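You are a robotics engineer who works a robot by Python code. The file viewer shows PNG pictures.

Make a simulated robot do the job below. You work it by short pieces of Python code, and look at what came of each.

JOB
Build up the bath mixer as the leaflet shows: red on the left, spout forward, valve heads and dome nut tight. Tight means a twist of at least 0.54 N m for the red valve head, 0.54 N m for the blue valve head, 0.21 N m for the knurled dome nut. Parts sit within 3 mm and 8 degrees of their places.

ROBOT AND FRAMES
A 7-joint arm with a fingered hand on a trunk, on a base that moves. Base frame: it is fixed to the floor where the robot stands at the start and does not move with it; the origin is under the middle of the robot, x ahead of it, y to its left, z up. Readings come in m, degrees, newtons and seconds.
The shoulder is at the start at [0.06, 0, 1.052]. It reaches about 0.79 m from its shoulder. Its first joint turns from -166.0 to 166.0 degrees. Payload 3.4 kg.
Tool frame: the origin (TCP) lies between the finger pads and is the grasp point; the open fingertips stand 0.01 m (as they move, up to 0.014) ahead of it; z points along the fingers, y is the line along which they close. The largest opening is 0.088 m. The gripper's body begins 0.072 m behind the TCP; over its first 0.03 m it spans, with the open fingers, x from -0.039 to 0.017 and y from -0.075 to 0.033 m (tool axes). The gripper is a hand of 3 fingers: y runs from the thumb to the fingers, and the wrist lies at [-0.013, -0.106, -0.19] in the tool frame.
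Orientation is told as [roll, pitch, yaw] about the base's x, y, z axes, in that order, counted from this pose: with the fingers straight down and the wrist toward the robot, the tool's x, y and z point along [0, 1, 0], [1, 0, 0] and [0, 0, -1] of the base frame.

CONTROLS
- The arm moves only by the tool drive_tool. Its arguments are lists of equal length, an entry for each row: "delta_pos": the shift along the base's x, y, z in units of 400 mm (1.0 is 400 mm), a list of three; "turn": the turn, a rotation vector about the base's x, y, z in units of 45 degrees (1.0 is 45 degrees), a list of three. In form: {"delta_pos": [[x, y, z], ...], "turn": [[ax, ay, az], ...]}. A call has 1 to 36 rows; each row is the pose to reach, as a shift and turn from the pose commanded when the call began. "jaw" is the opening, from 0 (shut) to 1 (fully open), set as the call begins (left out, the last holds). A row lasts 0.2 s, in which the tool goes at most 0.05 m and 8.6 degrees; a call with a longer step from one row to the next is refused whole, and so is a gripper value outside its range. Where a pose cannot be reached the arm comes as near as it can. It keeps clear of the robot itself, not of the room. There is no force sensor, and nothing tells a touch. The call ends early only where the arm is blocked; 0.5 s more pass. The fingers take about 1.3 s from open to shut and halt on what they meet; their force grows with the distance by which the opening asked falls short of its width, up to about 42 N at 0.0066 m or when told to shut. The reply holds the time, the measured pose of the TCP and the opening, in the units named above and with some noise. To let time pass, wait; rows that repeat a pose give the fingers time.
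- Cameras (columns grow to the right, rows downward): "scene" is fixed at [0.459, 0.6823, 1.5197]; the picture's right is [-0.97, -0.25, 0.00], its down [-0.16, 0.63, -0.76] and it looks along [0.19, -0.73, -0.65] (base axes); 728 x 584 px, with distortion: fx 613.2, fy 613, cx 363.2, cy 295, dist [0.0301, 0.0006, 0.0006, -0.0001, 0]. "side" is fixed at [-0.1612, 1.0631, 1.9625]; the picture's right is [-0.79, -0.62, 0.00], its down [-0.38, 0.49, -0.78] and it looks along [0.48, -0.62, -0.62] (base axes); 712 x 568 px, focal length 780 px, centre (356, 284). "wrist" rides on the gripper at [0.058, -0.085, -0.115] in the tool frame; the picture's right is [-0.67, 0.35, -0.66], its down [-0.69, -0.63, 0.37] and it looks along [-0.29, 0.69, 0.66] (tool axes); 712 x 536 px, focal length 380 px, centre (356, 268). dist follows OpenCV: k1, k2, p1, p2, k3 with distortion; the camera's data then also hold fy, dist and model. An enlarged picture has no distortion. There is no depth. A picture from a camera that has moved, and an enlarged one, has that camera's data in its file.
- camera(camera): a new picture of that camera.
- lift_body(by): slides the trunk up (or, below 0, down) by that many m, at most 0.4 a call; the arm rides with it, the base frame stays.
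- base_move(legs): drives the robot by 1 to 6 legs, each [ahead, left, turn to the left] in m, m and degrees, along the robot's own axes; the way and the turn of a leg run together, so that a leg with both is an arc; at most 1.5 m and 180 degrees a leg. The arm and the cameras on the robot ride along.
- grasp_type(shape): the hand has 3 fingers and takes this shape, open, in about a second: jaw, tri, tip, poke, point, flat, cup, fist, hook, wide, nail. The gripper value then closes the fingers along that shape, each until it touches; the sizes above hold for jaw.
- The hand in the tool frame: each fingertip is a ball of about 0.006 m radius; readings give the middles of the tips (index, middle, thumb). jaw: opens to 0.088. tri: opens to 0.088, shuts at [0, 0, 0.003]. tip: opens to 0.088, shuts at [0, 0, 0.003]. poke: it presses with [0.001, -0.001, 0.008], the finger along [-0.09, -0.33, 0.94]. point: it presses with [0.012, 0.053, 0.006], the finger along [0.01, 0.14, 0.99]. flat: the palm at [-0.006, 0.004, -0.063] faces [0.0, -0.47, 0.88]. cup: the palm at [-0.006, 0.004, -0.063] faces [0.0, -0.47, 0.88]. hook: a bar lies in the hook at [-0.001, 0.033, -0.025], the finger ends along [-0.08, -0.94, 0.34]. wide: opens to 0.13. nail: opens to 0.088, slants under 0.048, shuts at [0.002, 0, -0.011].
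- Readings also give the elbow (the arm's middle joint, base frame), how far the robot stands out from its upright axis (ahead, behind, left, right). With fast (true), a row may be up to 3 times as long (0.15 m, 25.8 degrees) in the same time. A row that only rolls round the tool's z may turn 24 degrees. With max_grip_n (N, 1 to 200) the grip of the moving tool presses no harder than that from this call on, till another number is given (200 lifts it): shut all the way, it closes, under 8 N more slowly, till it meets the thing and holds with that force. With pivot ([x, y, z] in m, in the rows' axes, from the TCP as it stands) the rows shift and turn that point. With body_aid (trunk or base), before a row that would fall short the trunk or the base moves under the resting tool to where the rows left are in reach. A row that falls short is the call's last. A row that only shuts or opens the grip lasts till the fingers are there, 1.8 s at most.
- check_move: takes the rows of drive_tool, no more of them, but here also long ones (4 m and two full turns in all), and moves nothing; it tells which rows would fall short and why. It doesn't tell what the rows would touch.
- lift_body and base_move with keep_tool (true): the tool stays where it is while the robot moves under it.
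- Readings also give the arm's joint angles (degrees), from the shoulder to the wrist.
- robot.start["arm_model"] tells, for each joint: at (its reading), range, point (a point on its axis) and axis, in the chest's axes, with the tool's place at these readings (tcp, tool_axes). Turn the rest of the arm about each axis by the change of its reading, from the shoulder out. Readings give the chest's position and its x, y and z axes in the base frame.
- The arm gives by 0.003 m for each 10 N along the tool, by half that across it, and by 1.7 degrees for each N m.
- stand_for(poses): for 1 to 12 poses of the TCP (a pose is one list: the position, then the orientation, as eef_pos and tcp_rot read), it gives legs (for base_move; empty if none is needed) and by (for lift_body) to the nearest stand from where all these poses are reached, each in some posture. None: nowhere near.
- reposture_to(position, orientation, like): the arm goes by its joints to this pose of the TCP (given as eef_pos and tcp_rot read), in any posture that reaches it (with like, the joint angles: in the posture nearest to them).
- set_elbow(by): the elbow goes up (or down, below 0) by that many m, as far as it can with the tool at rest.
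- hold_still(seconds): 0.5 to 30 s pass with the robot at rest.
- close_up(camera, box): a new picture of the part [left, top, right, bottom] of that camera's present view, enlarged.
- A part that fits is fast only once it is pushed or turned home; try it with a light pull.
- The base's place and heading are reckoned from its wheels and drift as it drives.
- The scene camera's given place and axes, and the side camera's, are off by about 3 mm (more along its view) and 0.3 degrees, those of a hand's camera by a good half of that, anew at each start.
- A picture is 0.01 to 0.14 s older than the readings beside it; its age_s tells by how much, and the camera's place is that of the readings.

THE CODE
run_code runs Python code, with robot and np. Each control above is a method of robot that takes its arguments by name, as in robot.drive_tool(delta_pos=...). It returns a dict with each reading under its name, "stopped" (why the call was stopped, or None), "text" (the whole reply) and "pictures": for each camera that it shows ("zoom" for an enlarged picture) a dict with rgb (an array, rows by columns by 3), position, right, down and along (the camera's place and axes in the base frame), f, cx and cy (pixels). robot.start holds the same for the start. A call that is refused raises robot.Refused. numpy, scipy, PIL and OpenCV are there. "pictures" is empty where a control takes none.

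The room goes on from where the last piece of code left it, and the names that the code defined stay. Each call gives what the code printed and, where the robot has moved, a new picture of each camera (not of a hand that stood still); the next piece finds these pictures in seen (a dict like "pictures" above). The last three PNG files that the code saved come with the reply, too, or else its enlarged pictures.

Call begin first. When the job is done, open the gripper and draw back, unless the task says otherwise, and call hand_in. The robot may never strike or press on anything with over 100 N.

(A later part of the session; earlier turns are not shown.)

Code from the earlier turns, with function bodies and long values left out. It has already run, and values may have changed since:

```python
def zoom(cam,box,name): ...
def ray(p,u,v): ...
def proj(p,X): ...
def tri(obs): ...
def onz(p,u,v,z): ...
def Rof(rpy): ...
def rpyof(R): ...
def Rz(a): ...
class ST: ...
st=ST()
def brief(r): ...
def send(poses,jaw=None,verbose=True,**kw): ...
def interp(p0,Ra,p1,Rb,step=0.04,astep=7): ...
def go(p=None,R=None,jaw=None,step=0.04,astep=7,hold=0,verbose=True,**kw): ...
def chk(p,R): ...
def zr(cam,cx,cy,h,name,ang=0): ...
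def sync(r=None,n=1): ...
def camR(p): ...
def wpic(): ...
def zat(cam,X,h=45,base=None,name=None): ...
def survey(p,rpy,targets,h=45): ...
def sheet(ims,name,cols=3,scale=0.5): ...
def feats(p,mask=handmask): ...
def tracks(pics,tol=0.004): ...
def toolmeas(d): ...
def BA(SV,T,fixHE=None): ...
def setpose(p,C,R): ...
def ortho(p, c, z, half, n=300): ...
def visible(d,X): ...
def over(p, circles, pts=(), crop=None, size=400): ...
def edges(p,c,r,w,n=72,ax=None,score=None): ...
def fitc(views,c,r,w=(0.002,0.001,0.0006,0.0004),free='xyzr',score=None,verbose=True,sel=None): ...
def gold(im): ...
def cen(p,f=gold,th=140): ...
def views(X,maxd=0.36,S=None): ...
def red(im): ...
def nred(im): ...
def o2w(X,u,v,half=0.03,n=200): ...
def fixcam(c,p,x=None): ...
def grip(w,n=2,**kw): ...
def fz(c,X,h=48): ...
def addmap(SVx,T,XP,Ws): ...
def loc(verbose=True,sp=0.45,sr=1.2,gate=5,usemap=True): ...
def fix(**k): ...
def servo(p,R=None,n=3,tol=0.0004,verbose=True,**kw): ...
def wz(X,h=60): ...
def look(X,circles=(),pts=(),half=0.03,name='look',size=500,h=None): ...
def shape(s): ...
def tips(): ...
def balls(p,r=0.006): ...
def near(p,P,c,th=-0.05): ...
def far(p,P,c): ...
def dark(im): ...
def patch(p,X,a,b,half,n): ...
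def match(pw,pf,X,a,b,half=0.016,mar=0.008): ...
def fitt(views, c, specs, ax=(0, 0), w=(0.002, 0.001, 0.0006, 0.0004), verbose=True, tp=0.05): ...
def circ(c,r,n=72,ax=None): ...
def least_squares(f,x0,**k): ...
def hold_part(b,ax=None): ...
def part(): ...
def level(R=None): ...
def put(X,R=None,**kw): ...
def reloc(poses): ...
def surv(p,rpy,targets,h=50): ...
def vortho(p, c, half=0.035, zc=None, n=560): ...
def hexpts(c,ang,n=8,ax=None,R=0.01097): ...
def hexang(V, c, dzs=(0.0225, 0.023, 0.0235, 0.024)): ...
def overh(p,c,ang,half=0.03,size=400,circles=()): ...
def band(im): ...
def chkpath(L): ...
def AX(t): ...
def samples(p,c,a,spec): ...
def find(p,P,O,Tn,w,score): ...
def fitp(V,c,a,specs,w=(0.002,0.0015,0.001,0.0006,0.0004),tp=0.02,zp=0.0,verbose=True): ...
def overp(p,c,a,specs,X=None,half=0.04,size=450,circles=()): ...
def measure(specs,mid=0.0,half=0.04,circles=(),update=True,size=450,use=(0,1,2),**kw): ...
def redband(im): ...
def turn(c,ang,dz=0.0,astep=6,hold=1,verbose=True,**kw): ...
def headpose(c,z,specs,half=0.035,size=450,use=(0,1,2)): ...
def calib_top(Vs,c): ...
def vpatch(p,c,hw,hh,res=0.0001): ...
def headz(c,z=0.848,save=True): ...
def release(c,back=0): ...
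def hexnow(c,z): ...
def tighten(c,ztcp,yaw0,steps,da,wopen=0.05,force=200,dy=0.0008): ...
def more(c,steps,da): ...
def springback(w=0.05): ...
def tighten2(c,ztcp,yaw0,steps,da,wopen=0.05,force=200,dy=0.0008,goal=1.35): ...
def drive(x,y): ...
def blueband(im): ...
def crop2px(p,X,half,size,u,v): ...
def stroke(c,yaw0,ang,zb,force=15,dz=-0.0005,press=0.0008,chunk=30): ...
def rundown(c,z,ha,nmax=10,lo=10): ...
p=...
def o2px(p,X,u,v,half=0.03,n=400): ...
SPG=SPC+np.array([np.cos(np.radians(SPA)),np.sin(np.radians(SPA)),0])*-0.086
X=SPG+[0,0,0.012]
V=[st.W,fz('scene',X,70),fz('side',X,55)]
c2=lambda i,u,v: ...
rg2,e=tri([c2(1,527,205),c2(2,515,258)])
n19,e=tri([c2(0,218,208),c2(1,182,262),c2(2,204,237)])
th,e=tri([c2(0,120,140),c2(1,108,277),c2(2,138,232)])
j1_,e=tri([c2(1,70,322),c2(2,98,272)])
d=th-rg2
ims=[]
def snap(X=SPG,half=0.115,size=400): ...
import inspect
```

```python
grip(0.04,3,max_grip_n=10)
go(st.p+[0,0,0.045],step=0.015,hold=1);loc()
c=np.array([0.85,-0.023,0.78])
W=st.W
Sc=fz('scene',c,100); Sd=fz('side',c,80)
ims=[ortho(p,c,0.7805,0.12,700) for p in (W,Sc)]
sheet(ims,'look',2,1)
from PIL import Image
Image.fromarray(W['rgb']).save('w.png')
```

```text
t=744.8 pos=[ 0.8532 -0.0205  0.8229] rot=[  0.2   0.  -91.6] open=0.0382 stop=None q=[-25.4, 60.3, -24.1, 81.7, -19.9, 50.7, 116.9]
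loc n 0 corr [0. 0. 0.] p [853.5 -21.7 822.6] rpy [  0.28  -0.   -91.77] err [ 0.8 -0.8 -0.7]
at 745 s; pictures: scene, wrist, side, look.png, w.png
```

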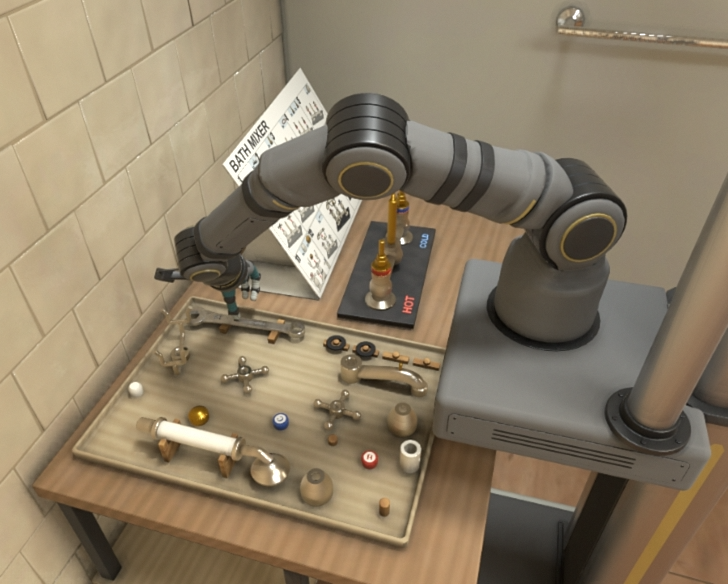

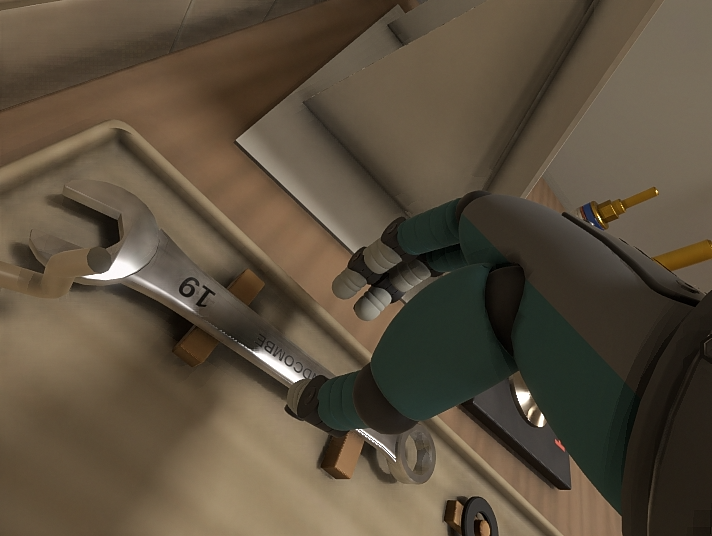

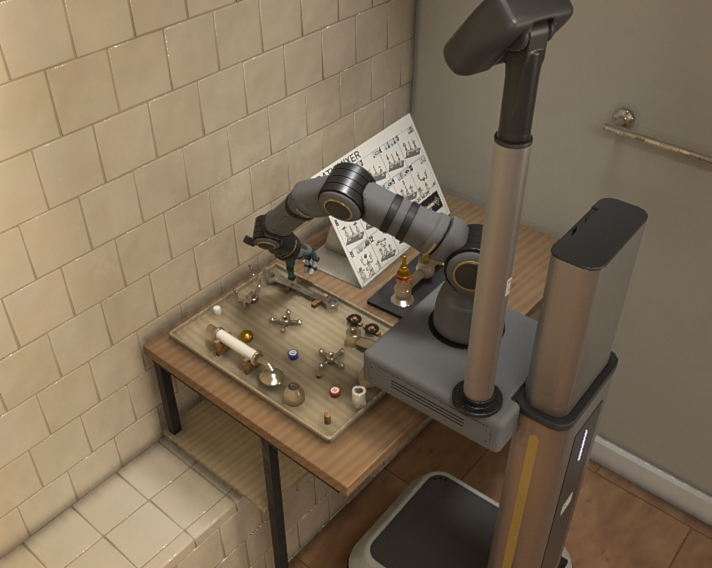

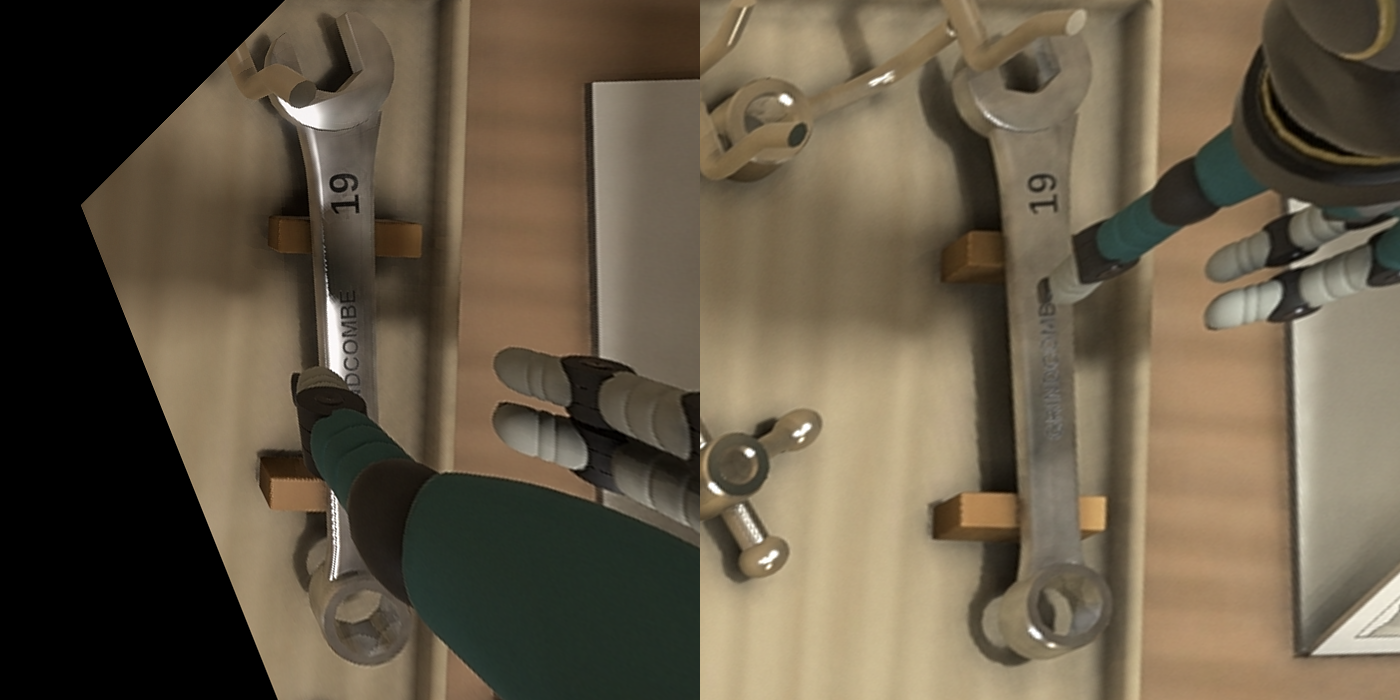

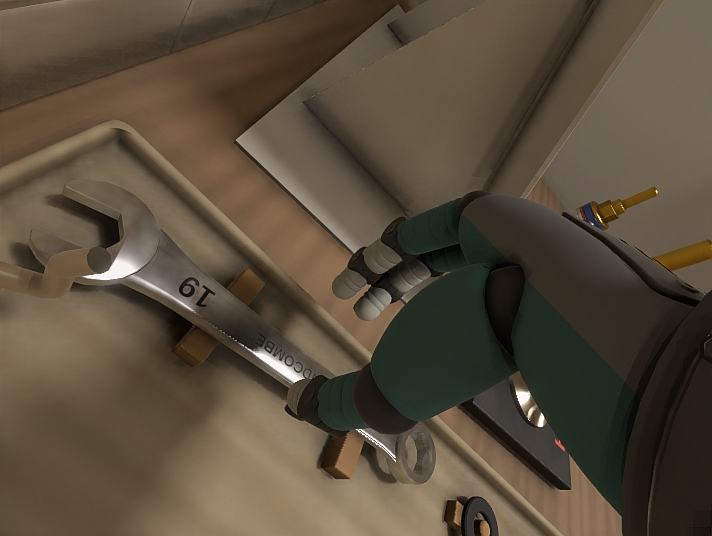

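```python
shape('jaw')
r=grip(0.027,6,max_grip_n=8);print(r['fingertips'],r['opening'])
G=np.array([0.8635,-0.022,0.7815])
servo(G+[0,0,0.012],[0,0,-87.7],step=0.015)
servo(G,[0,0,-87.7],step=0.004)
print(st.last['fingertips'])
V=look(G+[0,0,-0.003],half=0.035,size=600)
```

```text
[[0.005, 0.0192, 0.0039], [-0.0084, 0.0182, 0.0026], [0.0006, -0.0206, 0.0024]] 0.0268
servo 2 [864.8 -21.5 793.9] [  0.13  -0.08 -87.68] open 0.0268 q [-24.4, 65.5, -23.5, 77.9, -20.8, 47.5, 115.7]
servo 2 [864.7 -20.9 781.3] [  0.09   0.29 -87.69] open 0.0268 q [-23.9, 67.4, -23.1, 76.6, -20.4, 46.9, 115.8]
[[0.005, 0.0192, 0.0039], [-0.0084, 0.0182, 0.0026], [0.0006, -0.0206, 0.0024]]
at 753 s; pictures: scene, wrist, side, look.png
```

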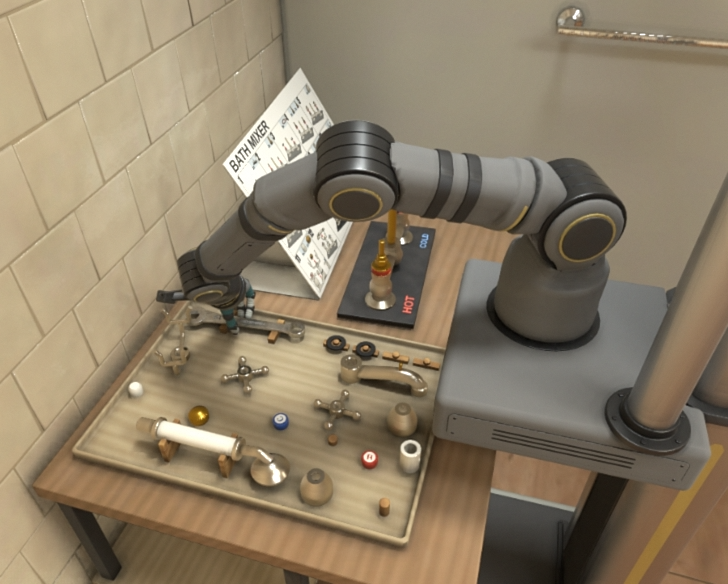

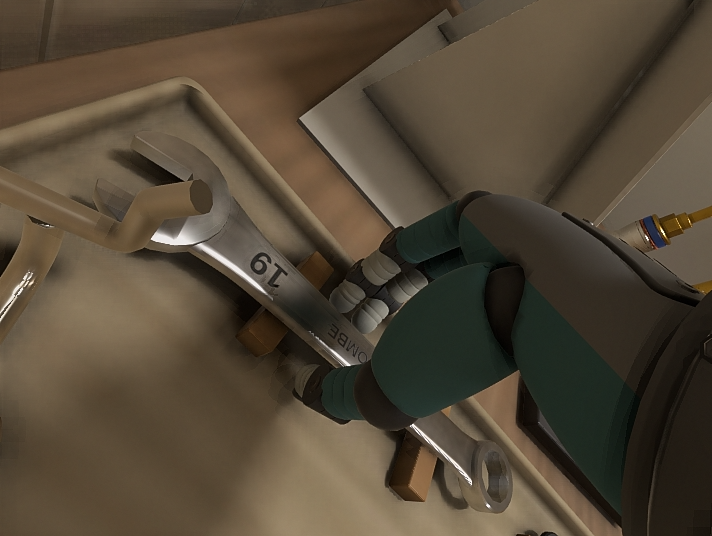

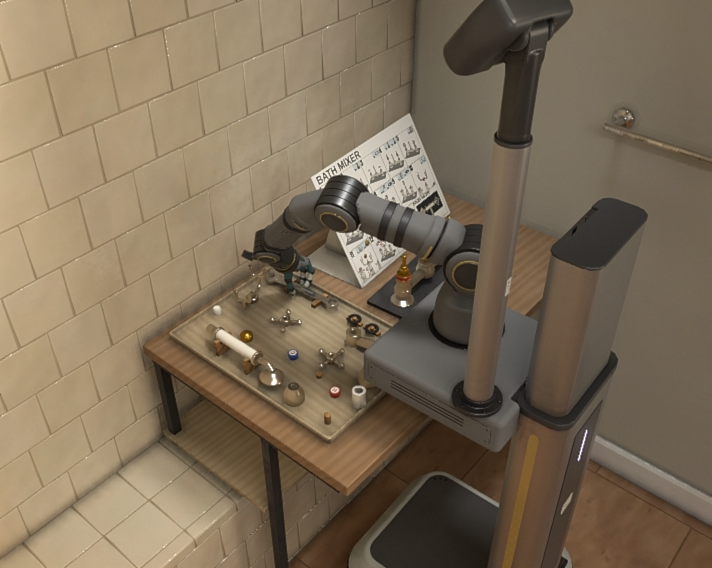

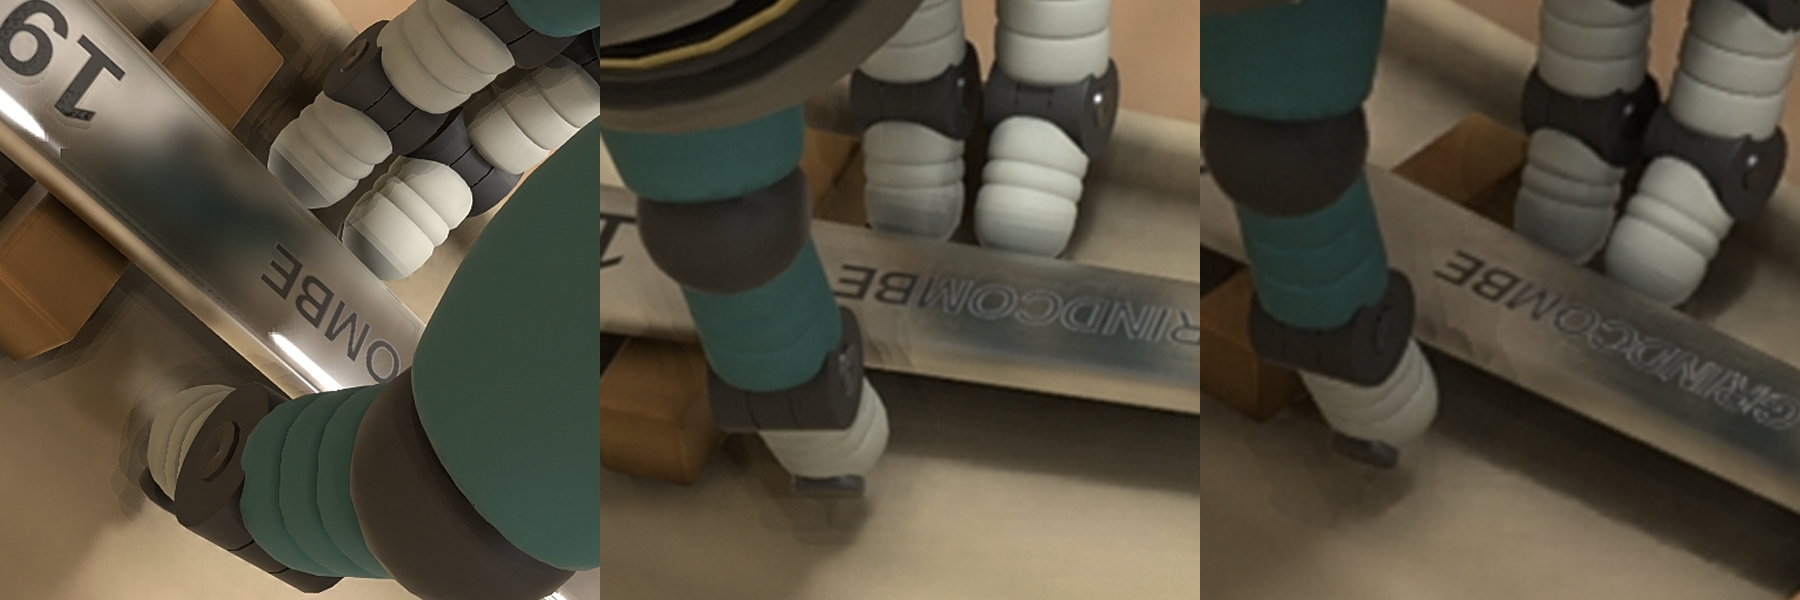

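```python
servo(G+[-0.0005,-0.0008,-0.0003],[0,0,-87.7],step=0.004)
r=grip(0.0,8,max_grip_n=8);print(r['fingertips'],r['opening'],r['eef_pos'],r['tcp_rot'])
r=robot.hold_still(seconds=1.0);st.last=r;print(r['fingertips'],r['opening'])
send([(st.p,st.R)],verbose=False);loc()
V=look(G+[0,0,-0.003],half=0.035,size=600)
```

```text
servo 2 [863.1 -22.2 781.7] [ -0.    -0.29 -87.72] open 0.0268 q [-24.4, 67.4, -23.6, 77.2, -20.6, 46.7, 116.3]
[[0.0057, 0.0036, 0.0011], [-0.0099, 0.0068, 0.0035], [-0.0003, -0.0074, 0.0009]] 0.0069 [0.8628, -0.0204, 0.7823] [0.1, -0.2, -87.5]
[[0.0056, 0.0046, 0.0038], [-0.0099, 0.0068, 0.0035], [-0.0003, -0.0074, 0.0009]] 0.0052
loc n 0 corr [0. 0. 0.] p [863.4 -21.5 781.2] rpy [  0.06  -0.28 -87.65] err [ 0.3  0.7 -0.6]
at 758 s; pictures: scene, wrist, side, look.png
```

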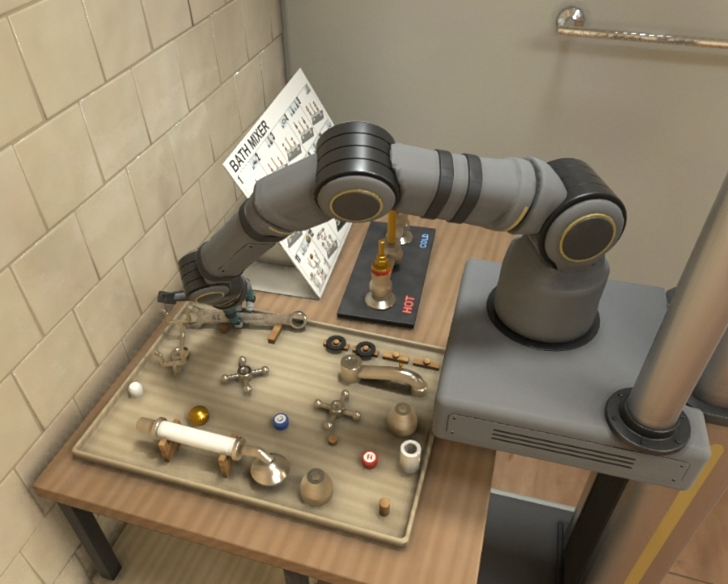

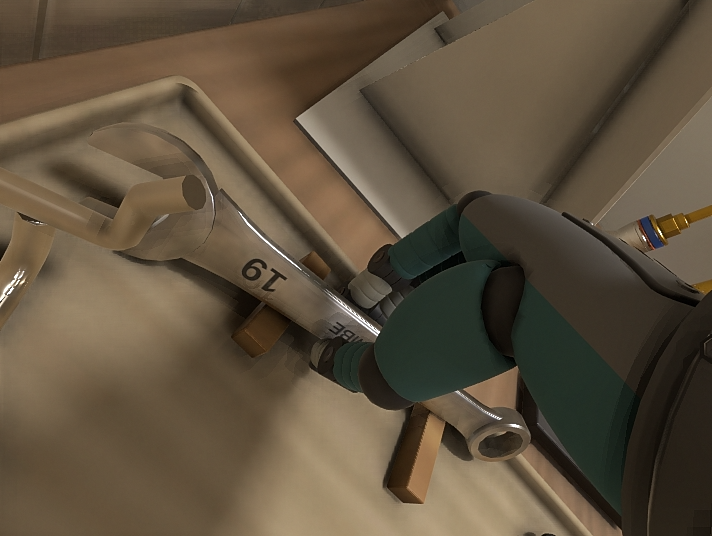

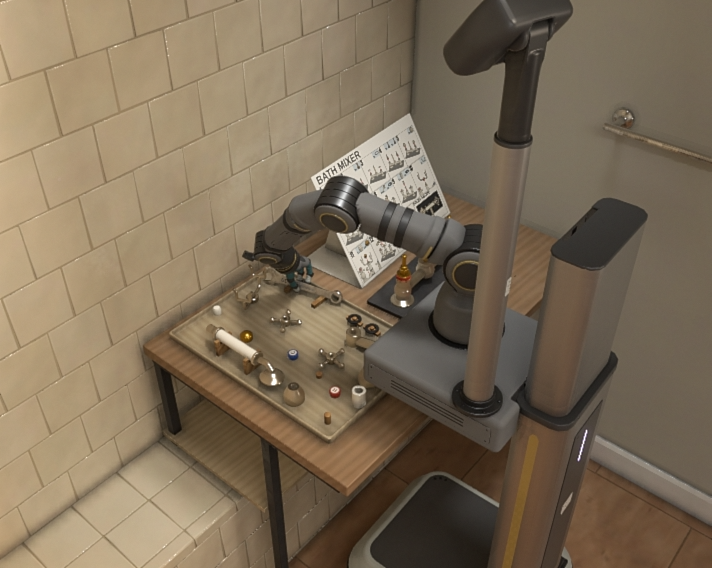

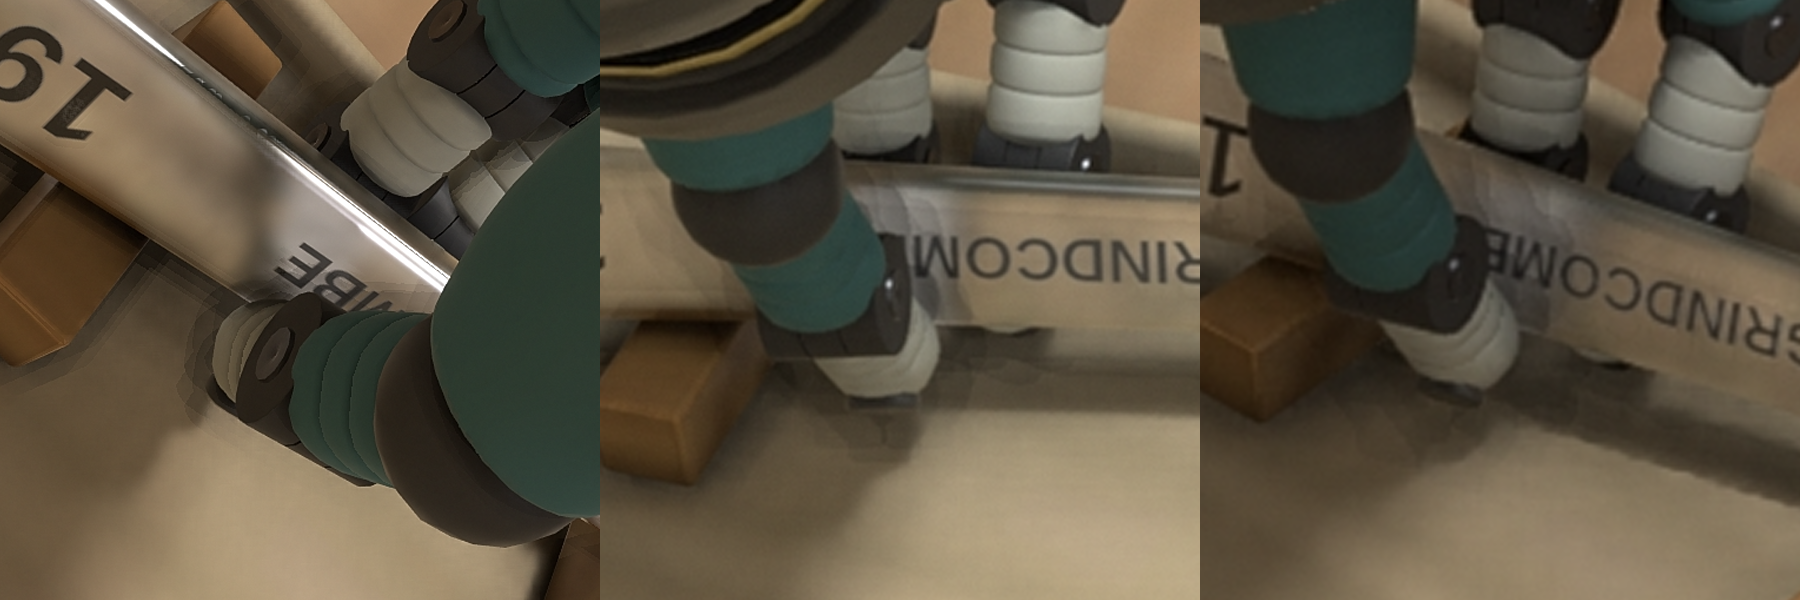

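```python
for w in (0.009,0.013,0.017,0.021,0.027):
    r=grip(w,3,max_grip_n=6);print(w,r['fingertips'],r['opening'])
loc()
V=look(G+[0,0,-0.003],half=0.035,size=600,name=None)
ims=[over(p,crop=(G+[0,0,-0.003],0.035),size=600) for p in V]
sheet(ims,'look',3,1)
sheet([ortho(p,G,0.7805,0.03,600) for p in V],'o',3,1)
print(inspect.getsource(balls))
```

```text
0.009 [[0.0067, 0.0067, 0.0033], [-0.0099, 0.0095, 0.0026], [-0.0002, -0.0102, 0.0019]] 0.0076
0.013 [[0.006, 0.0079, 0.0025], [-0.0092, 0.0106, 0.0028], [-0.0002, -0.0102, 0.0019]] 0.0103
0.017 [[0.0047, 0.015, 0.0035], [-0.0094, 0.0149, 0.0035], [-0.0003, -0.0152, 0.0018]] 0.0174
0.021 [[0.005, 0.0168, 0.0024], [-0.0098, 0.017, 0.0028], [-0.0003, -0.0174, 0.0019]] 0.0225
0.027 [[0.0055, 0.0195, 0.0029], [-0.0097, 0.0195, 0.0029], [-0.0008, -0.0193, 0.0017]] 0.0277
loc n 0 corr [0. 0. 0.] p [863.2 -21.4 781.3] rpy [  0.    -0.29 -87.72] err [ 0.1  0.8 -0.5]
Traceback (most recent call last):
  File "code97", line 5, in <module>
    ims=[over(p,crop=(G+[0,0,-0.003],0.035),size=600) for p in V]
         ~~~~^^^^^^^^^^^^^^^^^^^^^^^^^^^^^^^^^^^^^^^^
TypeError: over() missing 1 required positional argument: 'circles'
at 764 s; pictures: scene, wrist, side, 1523_zoom.png, 1524_zoom.png, 1525_zoom.png
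```

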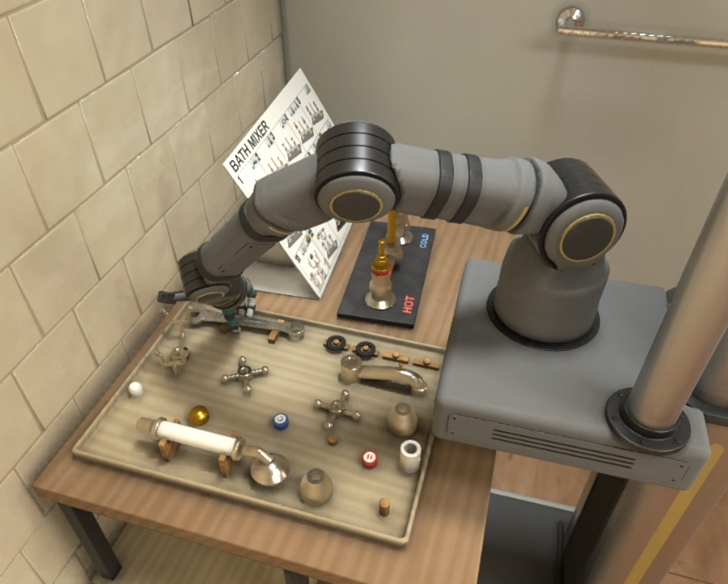

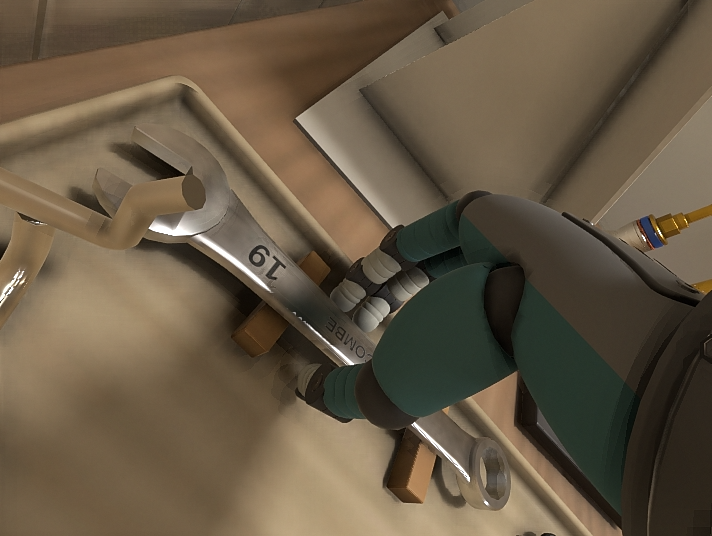

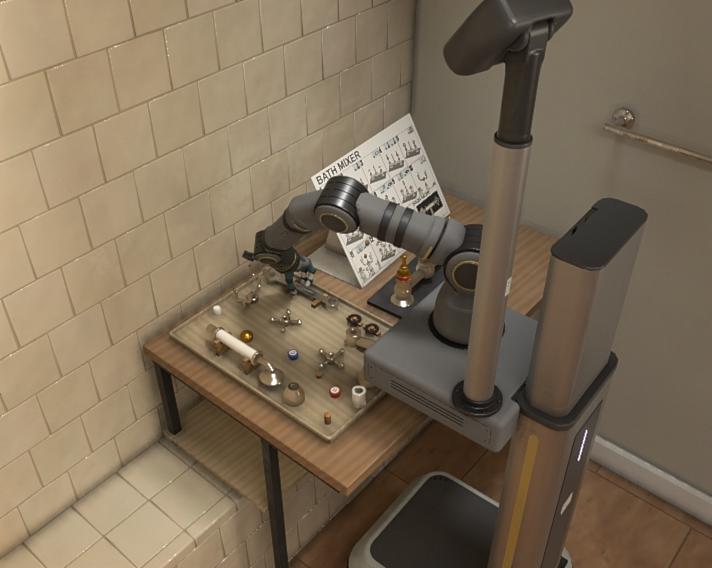

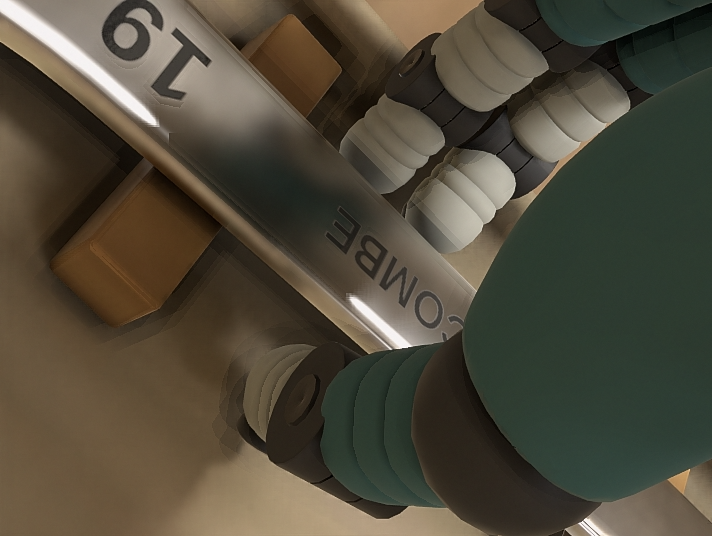

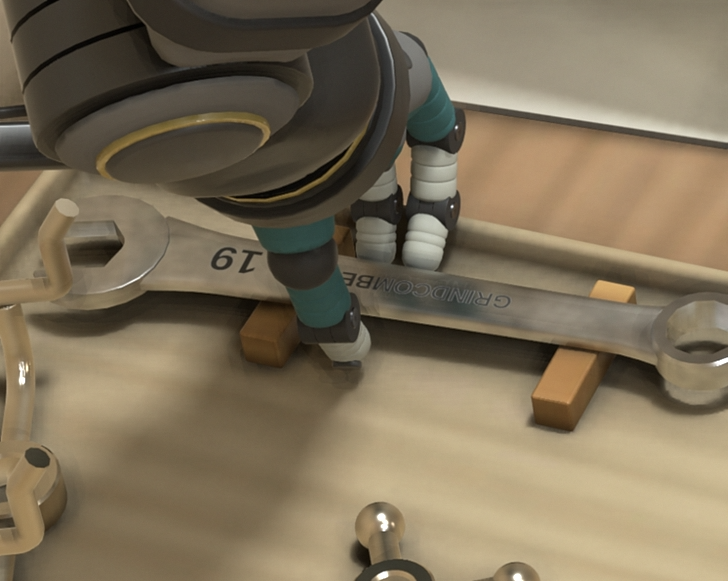

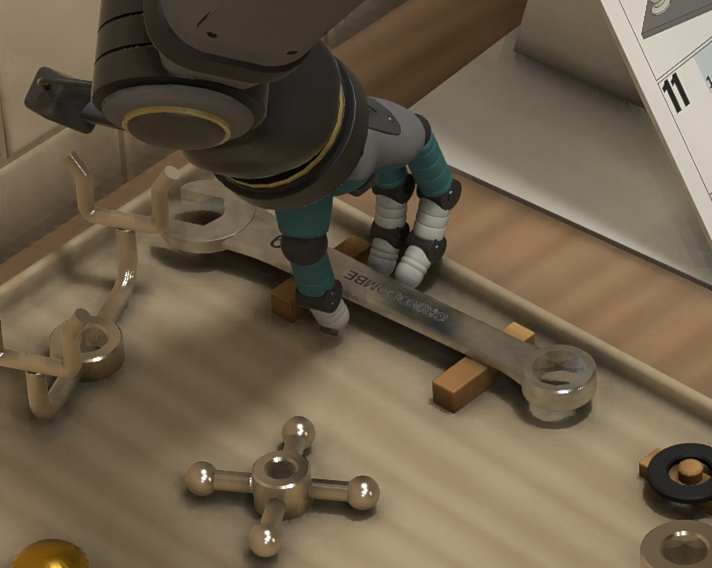

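```python
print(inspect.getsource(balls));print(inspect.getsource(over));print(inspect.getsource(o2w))
V=st.V
Gc=np.array([0.868,-0.022,0.78])
ims=[ortho(p,Gc,0.7805,0.04,600) for p in V]
sheet(ims,'o',3,1)
T=np.array([[0.0053,0.0193,0.003],[-0.0095,0.0192,0.003],[-0.0003,-0.0197,0.002]])
Tw=st.mp+T@st.mR.T;print(Tw)
from PIL import Image,ImageDraw
out=[]
for p in V:
    im=Image.fromarray(p['rgb']).copy();k=2;im=im.resize((im.width*k,im.height*k),Image.BICUBIC);d=ImageDraw.Draw(im)
    for t in Tw:
        uv=proj(p,t[None])[0];rr=np.linalg.norm(proj(p,(t+0.006*np.array(p['right']))[None])[0]-uv)
        u,v=(uv+0.5)*k;d.ellipse([u-rr*k,v-rr*k,u+rr*k,v+rr*k],outline=(255,0,0))
    uv=(proj(p,G[None])[0]+0.5)*k;h=rr*k*5.5
    out.append(np.array(im.crop((int(uv[0]-h),int(uv[1]-h),int(uv[0]+h),int(uv[1]+h))).resize((600,600),Image.BICUBIC)))
sheet(out,'look',3,1)
```

```text
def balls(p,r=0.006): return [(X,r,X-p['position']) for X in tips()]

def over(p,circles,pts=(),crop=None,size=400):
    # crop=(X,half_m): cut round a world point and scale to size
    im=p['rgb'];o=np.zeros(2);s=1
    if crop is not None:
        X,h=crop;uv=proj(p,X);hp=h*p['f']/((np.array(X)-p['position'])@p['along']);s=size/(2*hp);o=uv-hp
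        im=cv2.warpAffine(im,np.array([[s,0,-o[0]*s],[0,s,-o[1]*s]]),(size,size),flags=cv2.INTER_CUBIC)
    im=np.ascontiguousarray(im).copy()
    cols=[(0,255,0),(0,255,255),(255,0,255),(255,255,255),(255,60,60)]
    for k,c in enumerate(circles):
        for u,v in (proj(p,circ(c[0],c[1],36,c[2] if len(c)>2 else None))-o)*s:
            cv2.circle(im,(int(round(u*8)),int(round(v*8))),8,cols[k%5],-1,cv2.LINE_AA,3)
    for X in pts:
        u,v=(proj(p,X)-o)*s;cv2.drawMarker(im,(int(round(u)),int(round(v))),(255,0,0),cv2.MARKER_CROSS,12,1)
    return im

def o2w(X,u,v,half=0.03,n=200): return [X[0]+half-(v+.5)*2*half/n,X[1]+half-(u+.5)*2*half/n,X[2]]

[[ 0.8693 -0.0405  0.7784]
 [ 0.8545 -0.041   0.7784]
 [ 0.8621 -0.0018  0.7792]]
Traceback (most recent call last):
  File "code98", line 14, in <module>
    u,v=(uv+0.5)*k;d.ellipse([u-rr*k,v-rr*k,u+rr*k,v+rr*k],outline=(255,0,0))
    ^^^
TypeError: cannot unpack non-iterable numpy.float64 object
at 764 s; pictures: o.png
```

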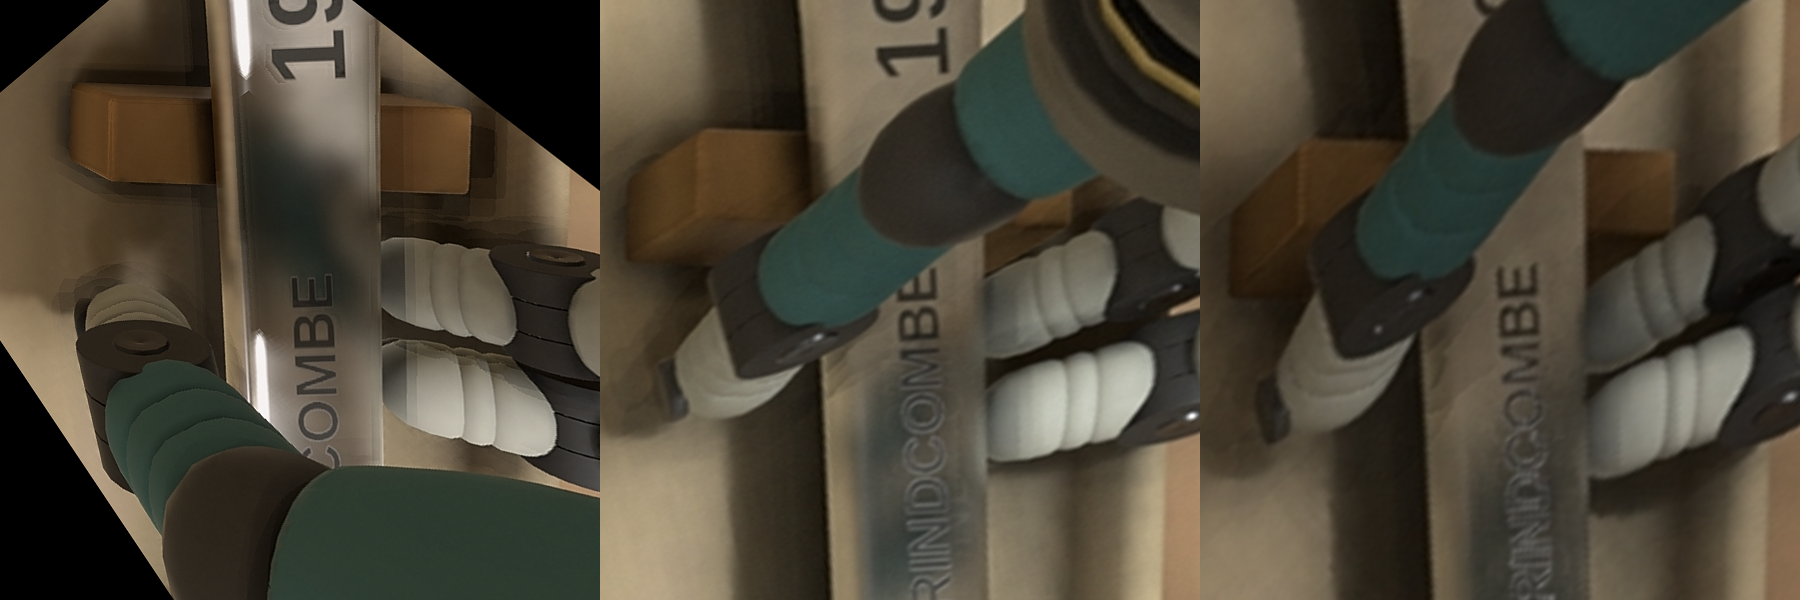

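```python
cs=[(t,0.006,t-p['position']) for t in Tw]
sheet([over(p,[(t,0.006,t-p['position']) for t in Tw],list(Tw),crop=(G+[0,0,-0.002],0.03),size=600) for p in V],'look',3,1)
```

```text
at 764 s; pictures: look.png
```

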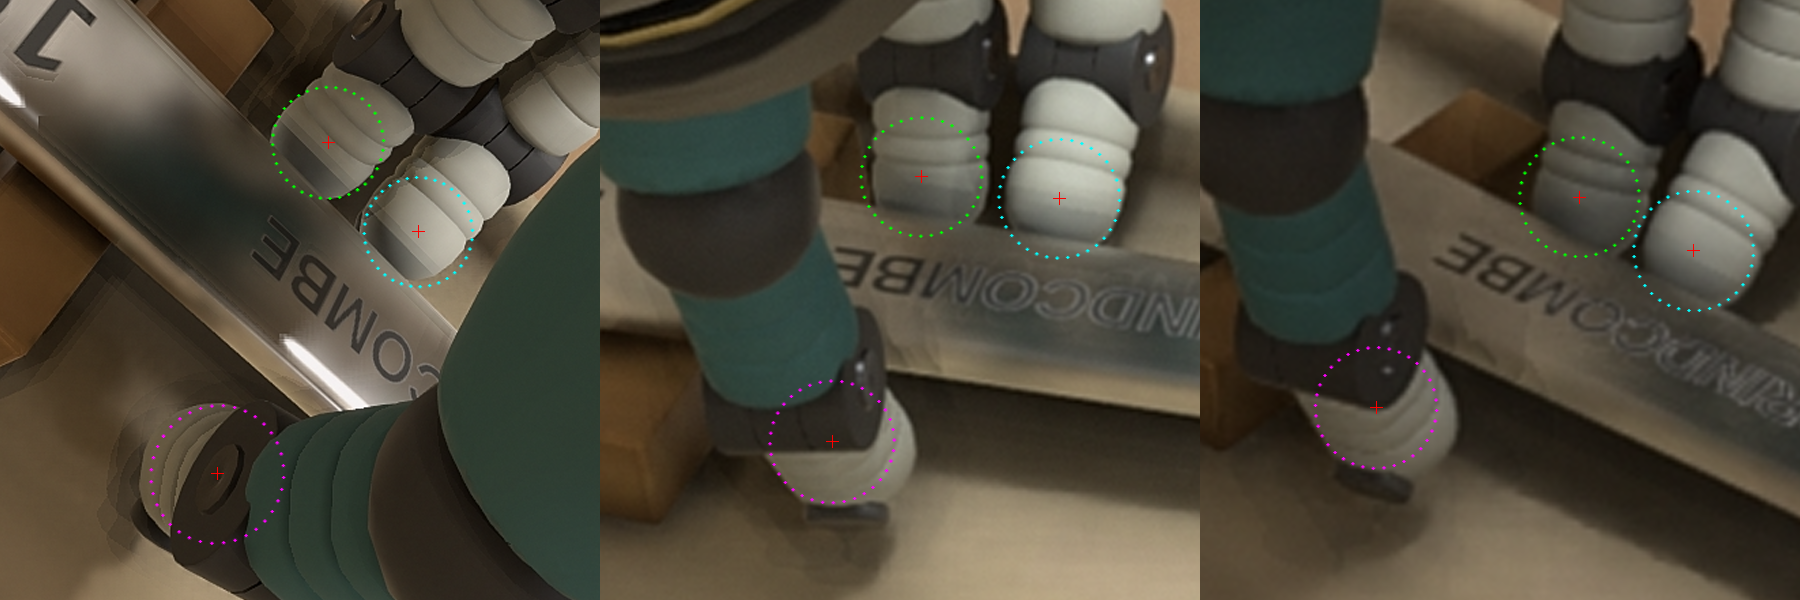

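```python
G=np.array([0.8635,-0.0228,0.7832])
servo(G,[0,0,-88],step=0.004)
r=grip(0.012,1,max_grip_n=4);print(r['fingertips'],r['opening'])
for i in range(3):
    r=send([(st.p,st.R)]*2,verbose=False);print(r['time_s'],r['fingertips'],r['opening'])
loc()
V=look(G+[0,0,-0.003],half=0.035,size=600)
```

```text
servo 2 [863.3 -21.6 783.3] [ -0.03   0.12 -88.09] open 0.0277 q [-24.1, 67.2, -23.3, 77.0, -20.2, 47.1, 116.0]
[[0.0049, 0.0154, 0.0035], [-0.0094, 0.0156, 0.003], [-0.0011, -0.0136, 0.0016]] 0.019
767.2 [[0.0049, 0.0154, 0.0035], [-0.0094, 0.0156, 0.003], [-0.0011, -0.0136, 0.0016]] 0.0186
767.7 [[0.0049, 0.0154, 0.0035], [-0.0089, 0.0149, 0.0035], [-0.0011, -0.0136, 0.0016]] 0.019
768.2 [[0.0049, 0.0154, 0.0035], [-0.0089, 0.0149, 0.0035], [-0.0011, -0.0136, 0.0016]] 0.019
loc n 1 corr [0. 0. 0.] p [863.4 -21.6 783.3] rpy [ -0.03   0.13 -88.15] err [ 0.1 -0.  -0.1]
at 768 s; pictures: scene, wrist, side, look.png
```

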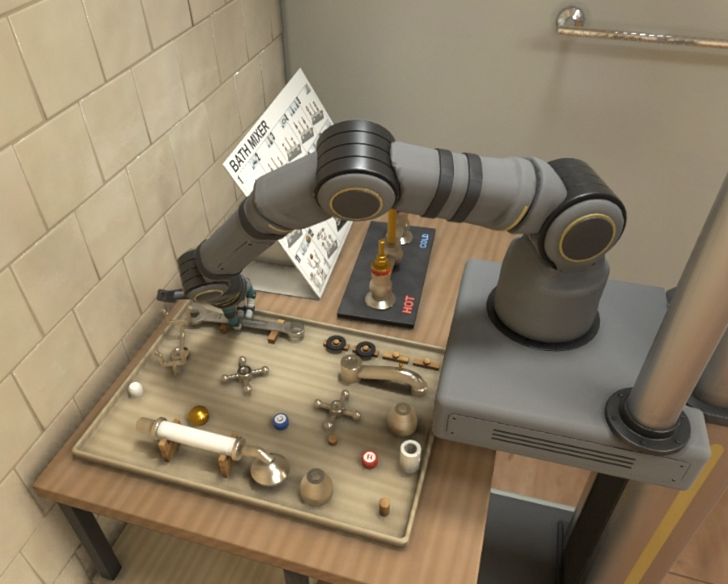

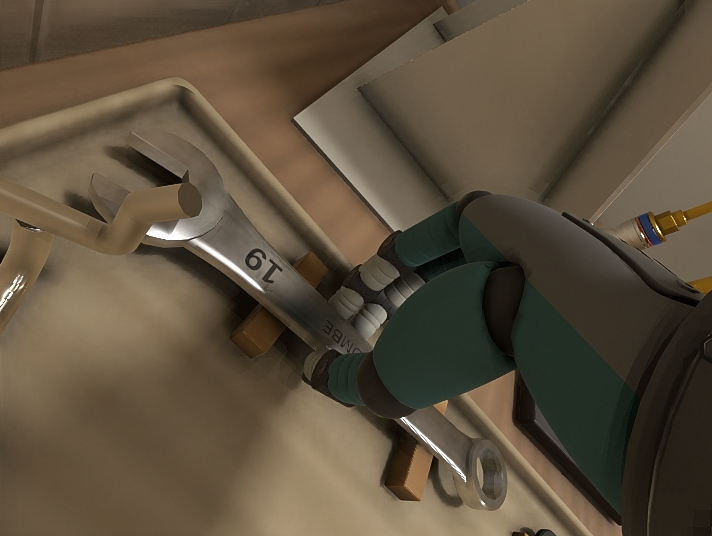

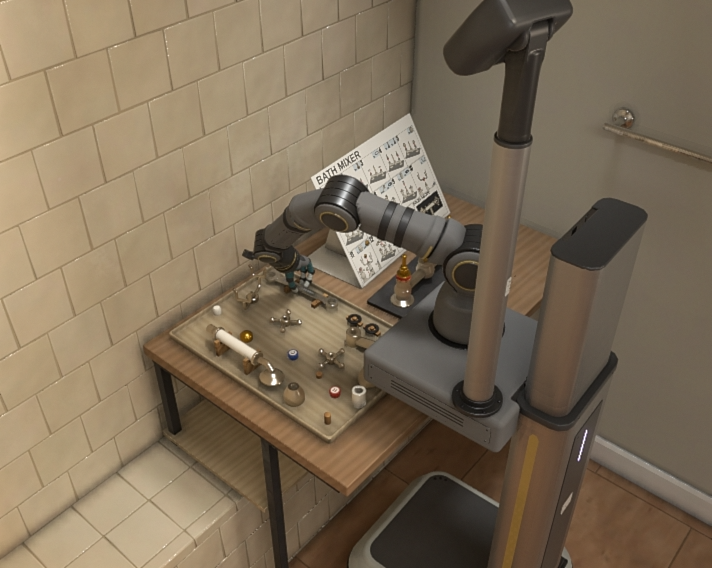

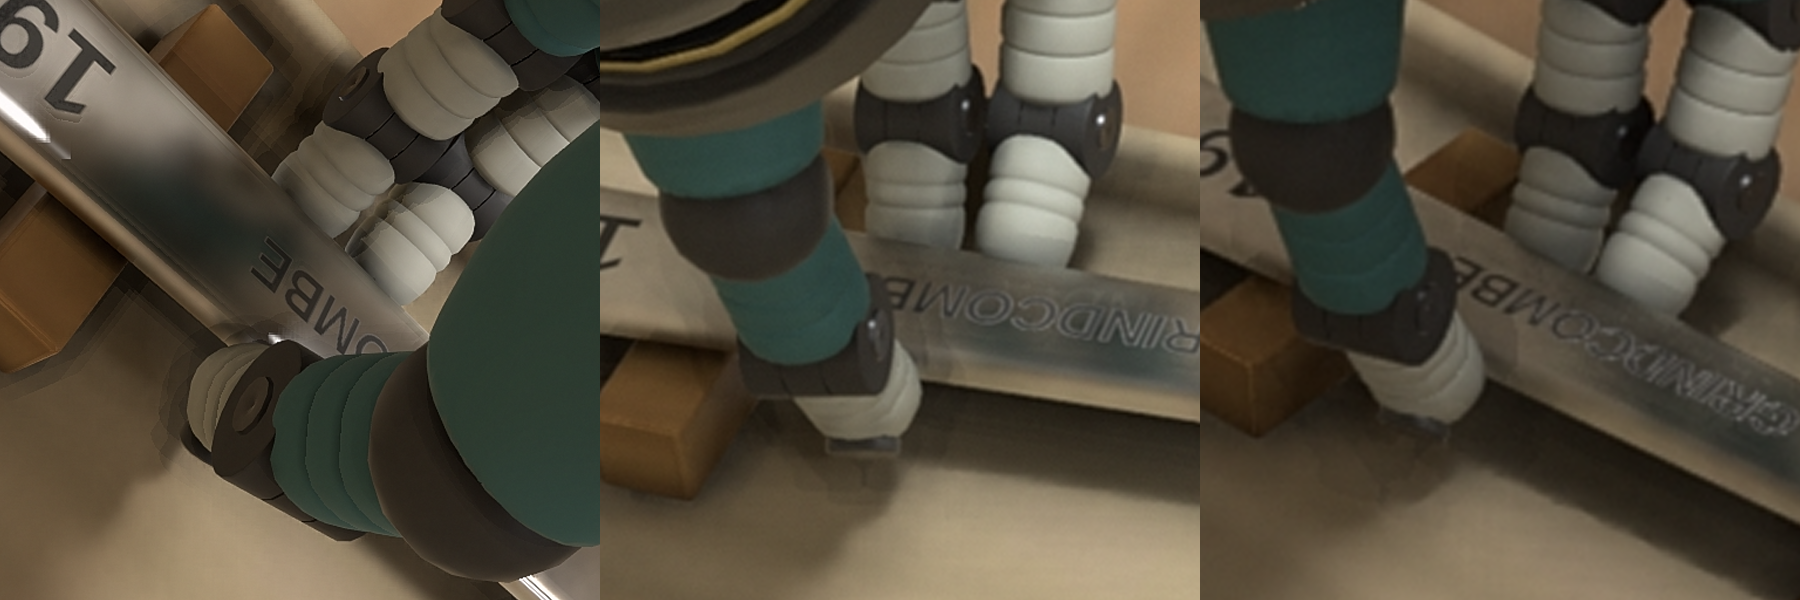

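```python
for F in (6,8,10,12):
    r=grip(0.012,3,max_grip_n=F);print(F,r['time_s'],r['fingertips'],r['opening'])
    if r['opening']<0.015: break
r=send([(st.p,st.R)]*5,verbose=False);print(r['time_s'],r['fingertips'],r['opening'])
loc()
V=look(G+[0,0,-0.003],half=0.035,size=600)
```

```text
6 768.9 [[0.0049, 0.0154, 0.0035], [-0.0089, 0.0149, 0.0035], [0.0005, -0.0132, 0.0015]] 0.019
8 769.6 [[0.0057, 0.0142, 0.0029], [-0.0089, 0.0149, 0.0035], [0.0005, -0.0132, 0.0015]] 0.018
10 770.3 [[0.0057, 0.0142, 0.0029], [-0.0099, 0.0146, 0.0023], [0.0005, -0.0132, 0.0015]] 0.016
12 771.0 [[0.0057, 0.0142, 0.0029], [-0.0099, 0.0146, 0.0023], [0.0005, -0.0132, 0.0015]] 0.0165
772.1 [[0.0057, 0.0142, 0.0029], [-0.0099, 0.0146, 0.0023], [0.0005, -0.0132, 0.0015]] 0.0165
loc n 0 corr [0. 0. 0.] p [863.3 -21.6 783.3] rpy [ -0.03   0.13 -88.16] err [-0. -0. -0.]
at 772 s; pictures: scene, wrist, side, look.png
```

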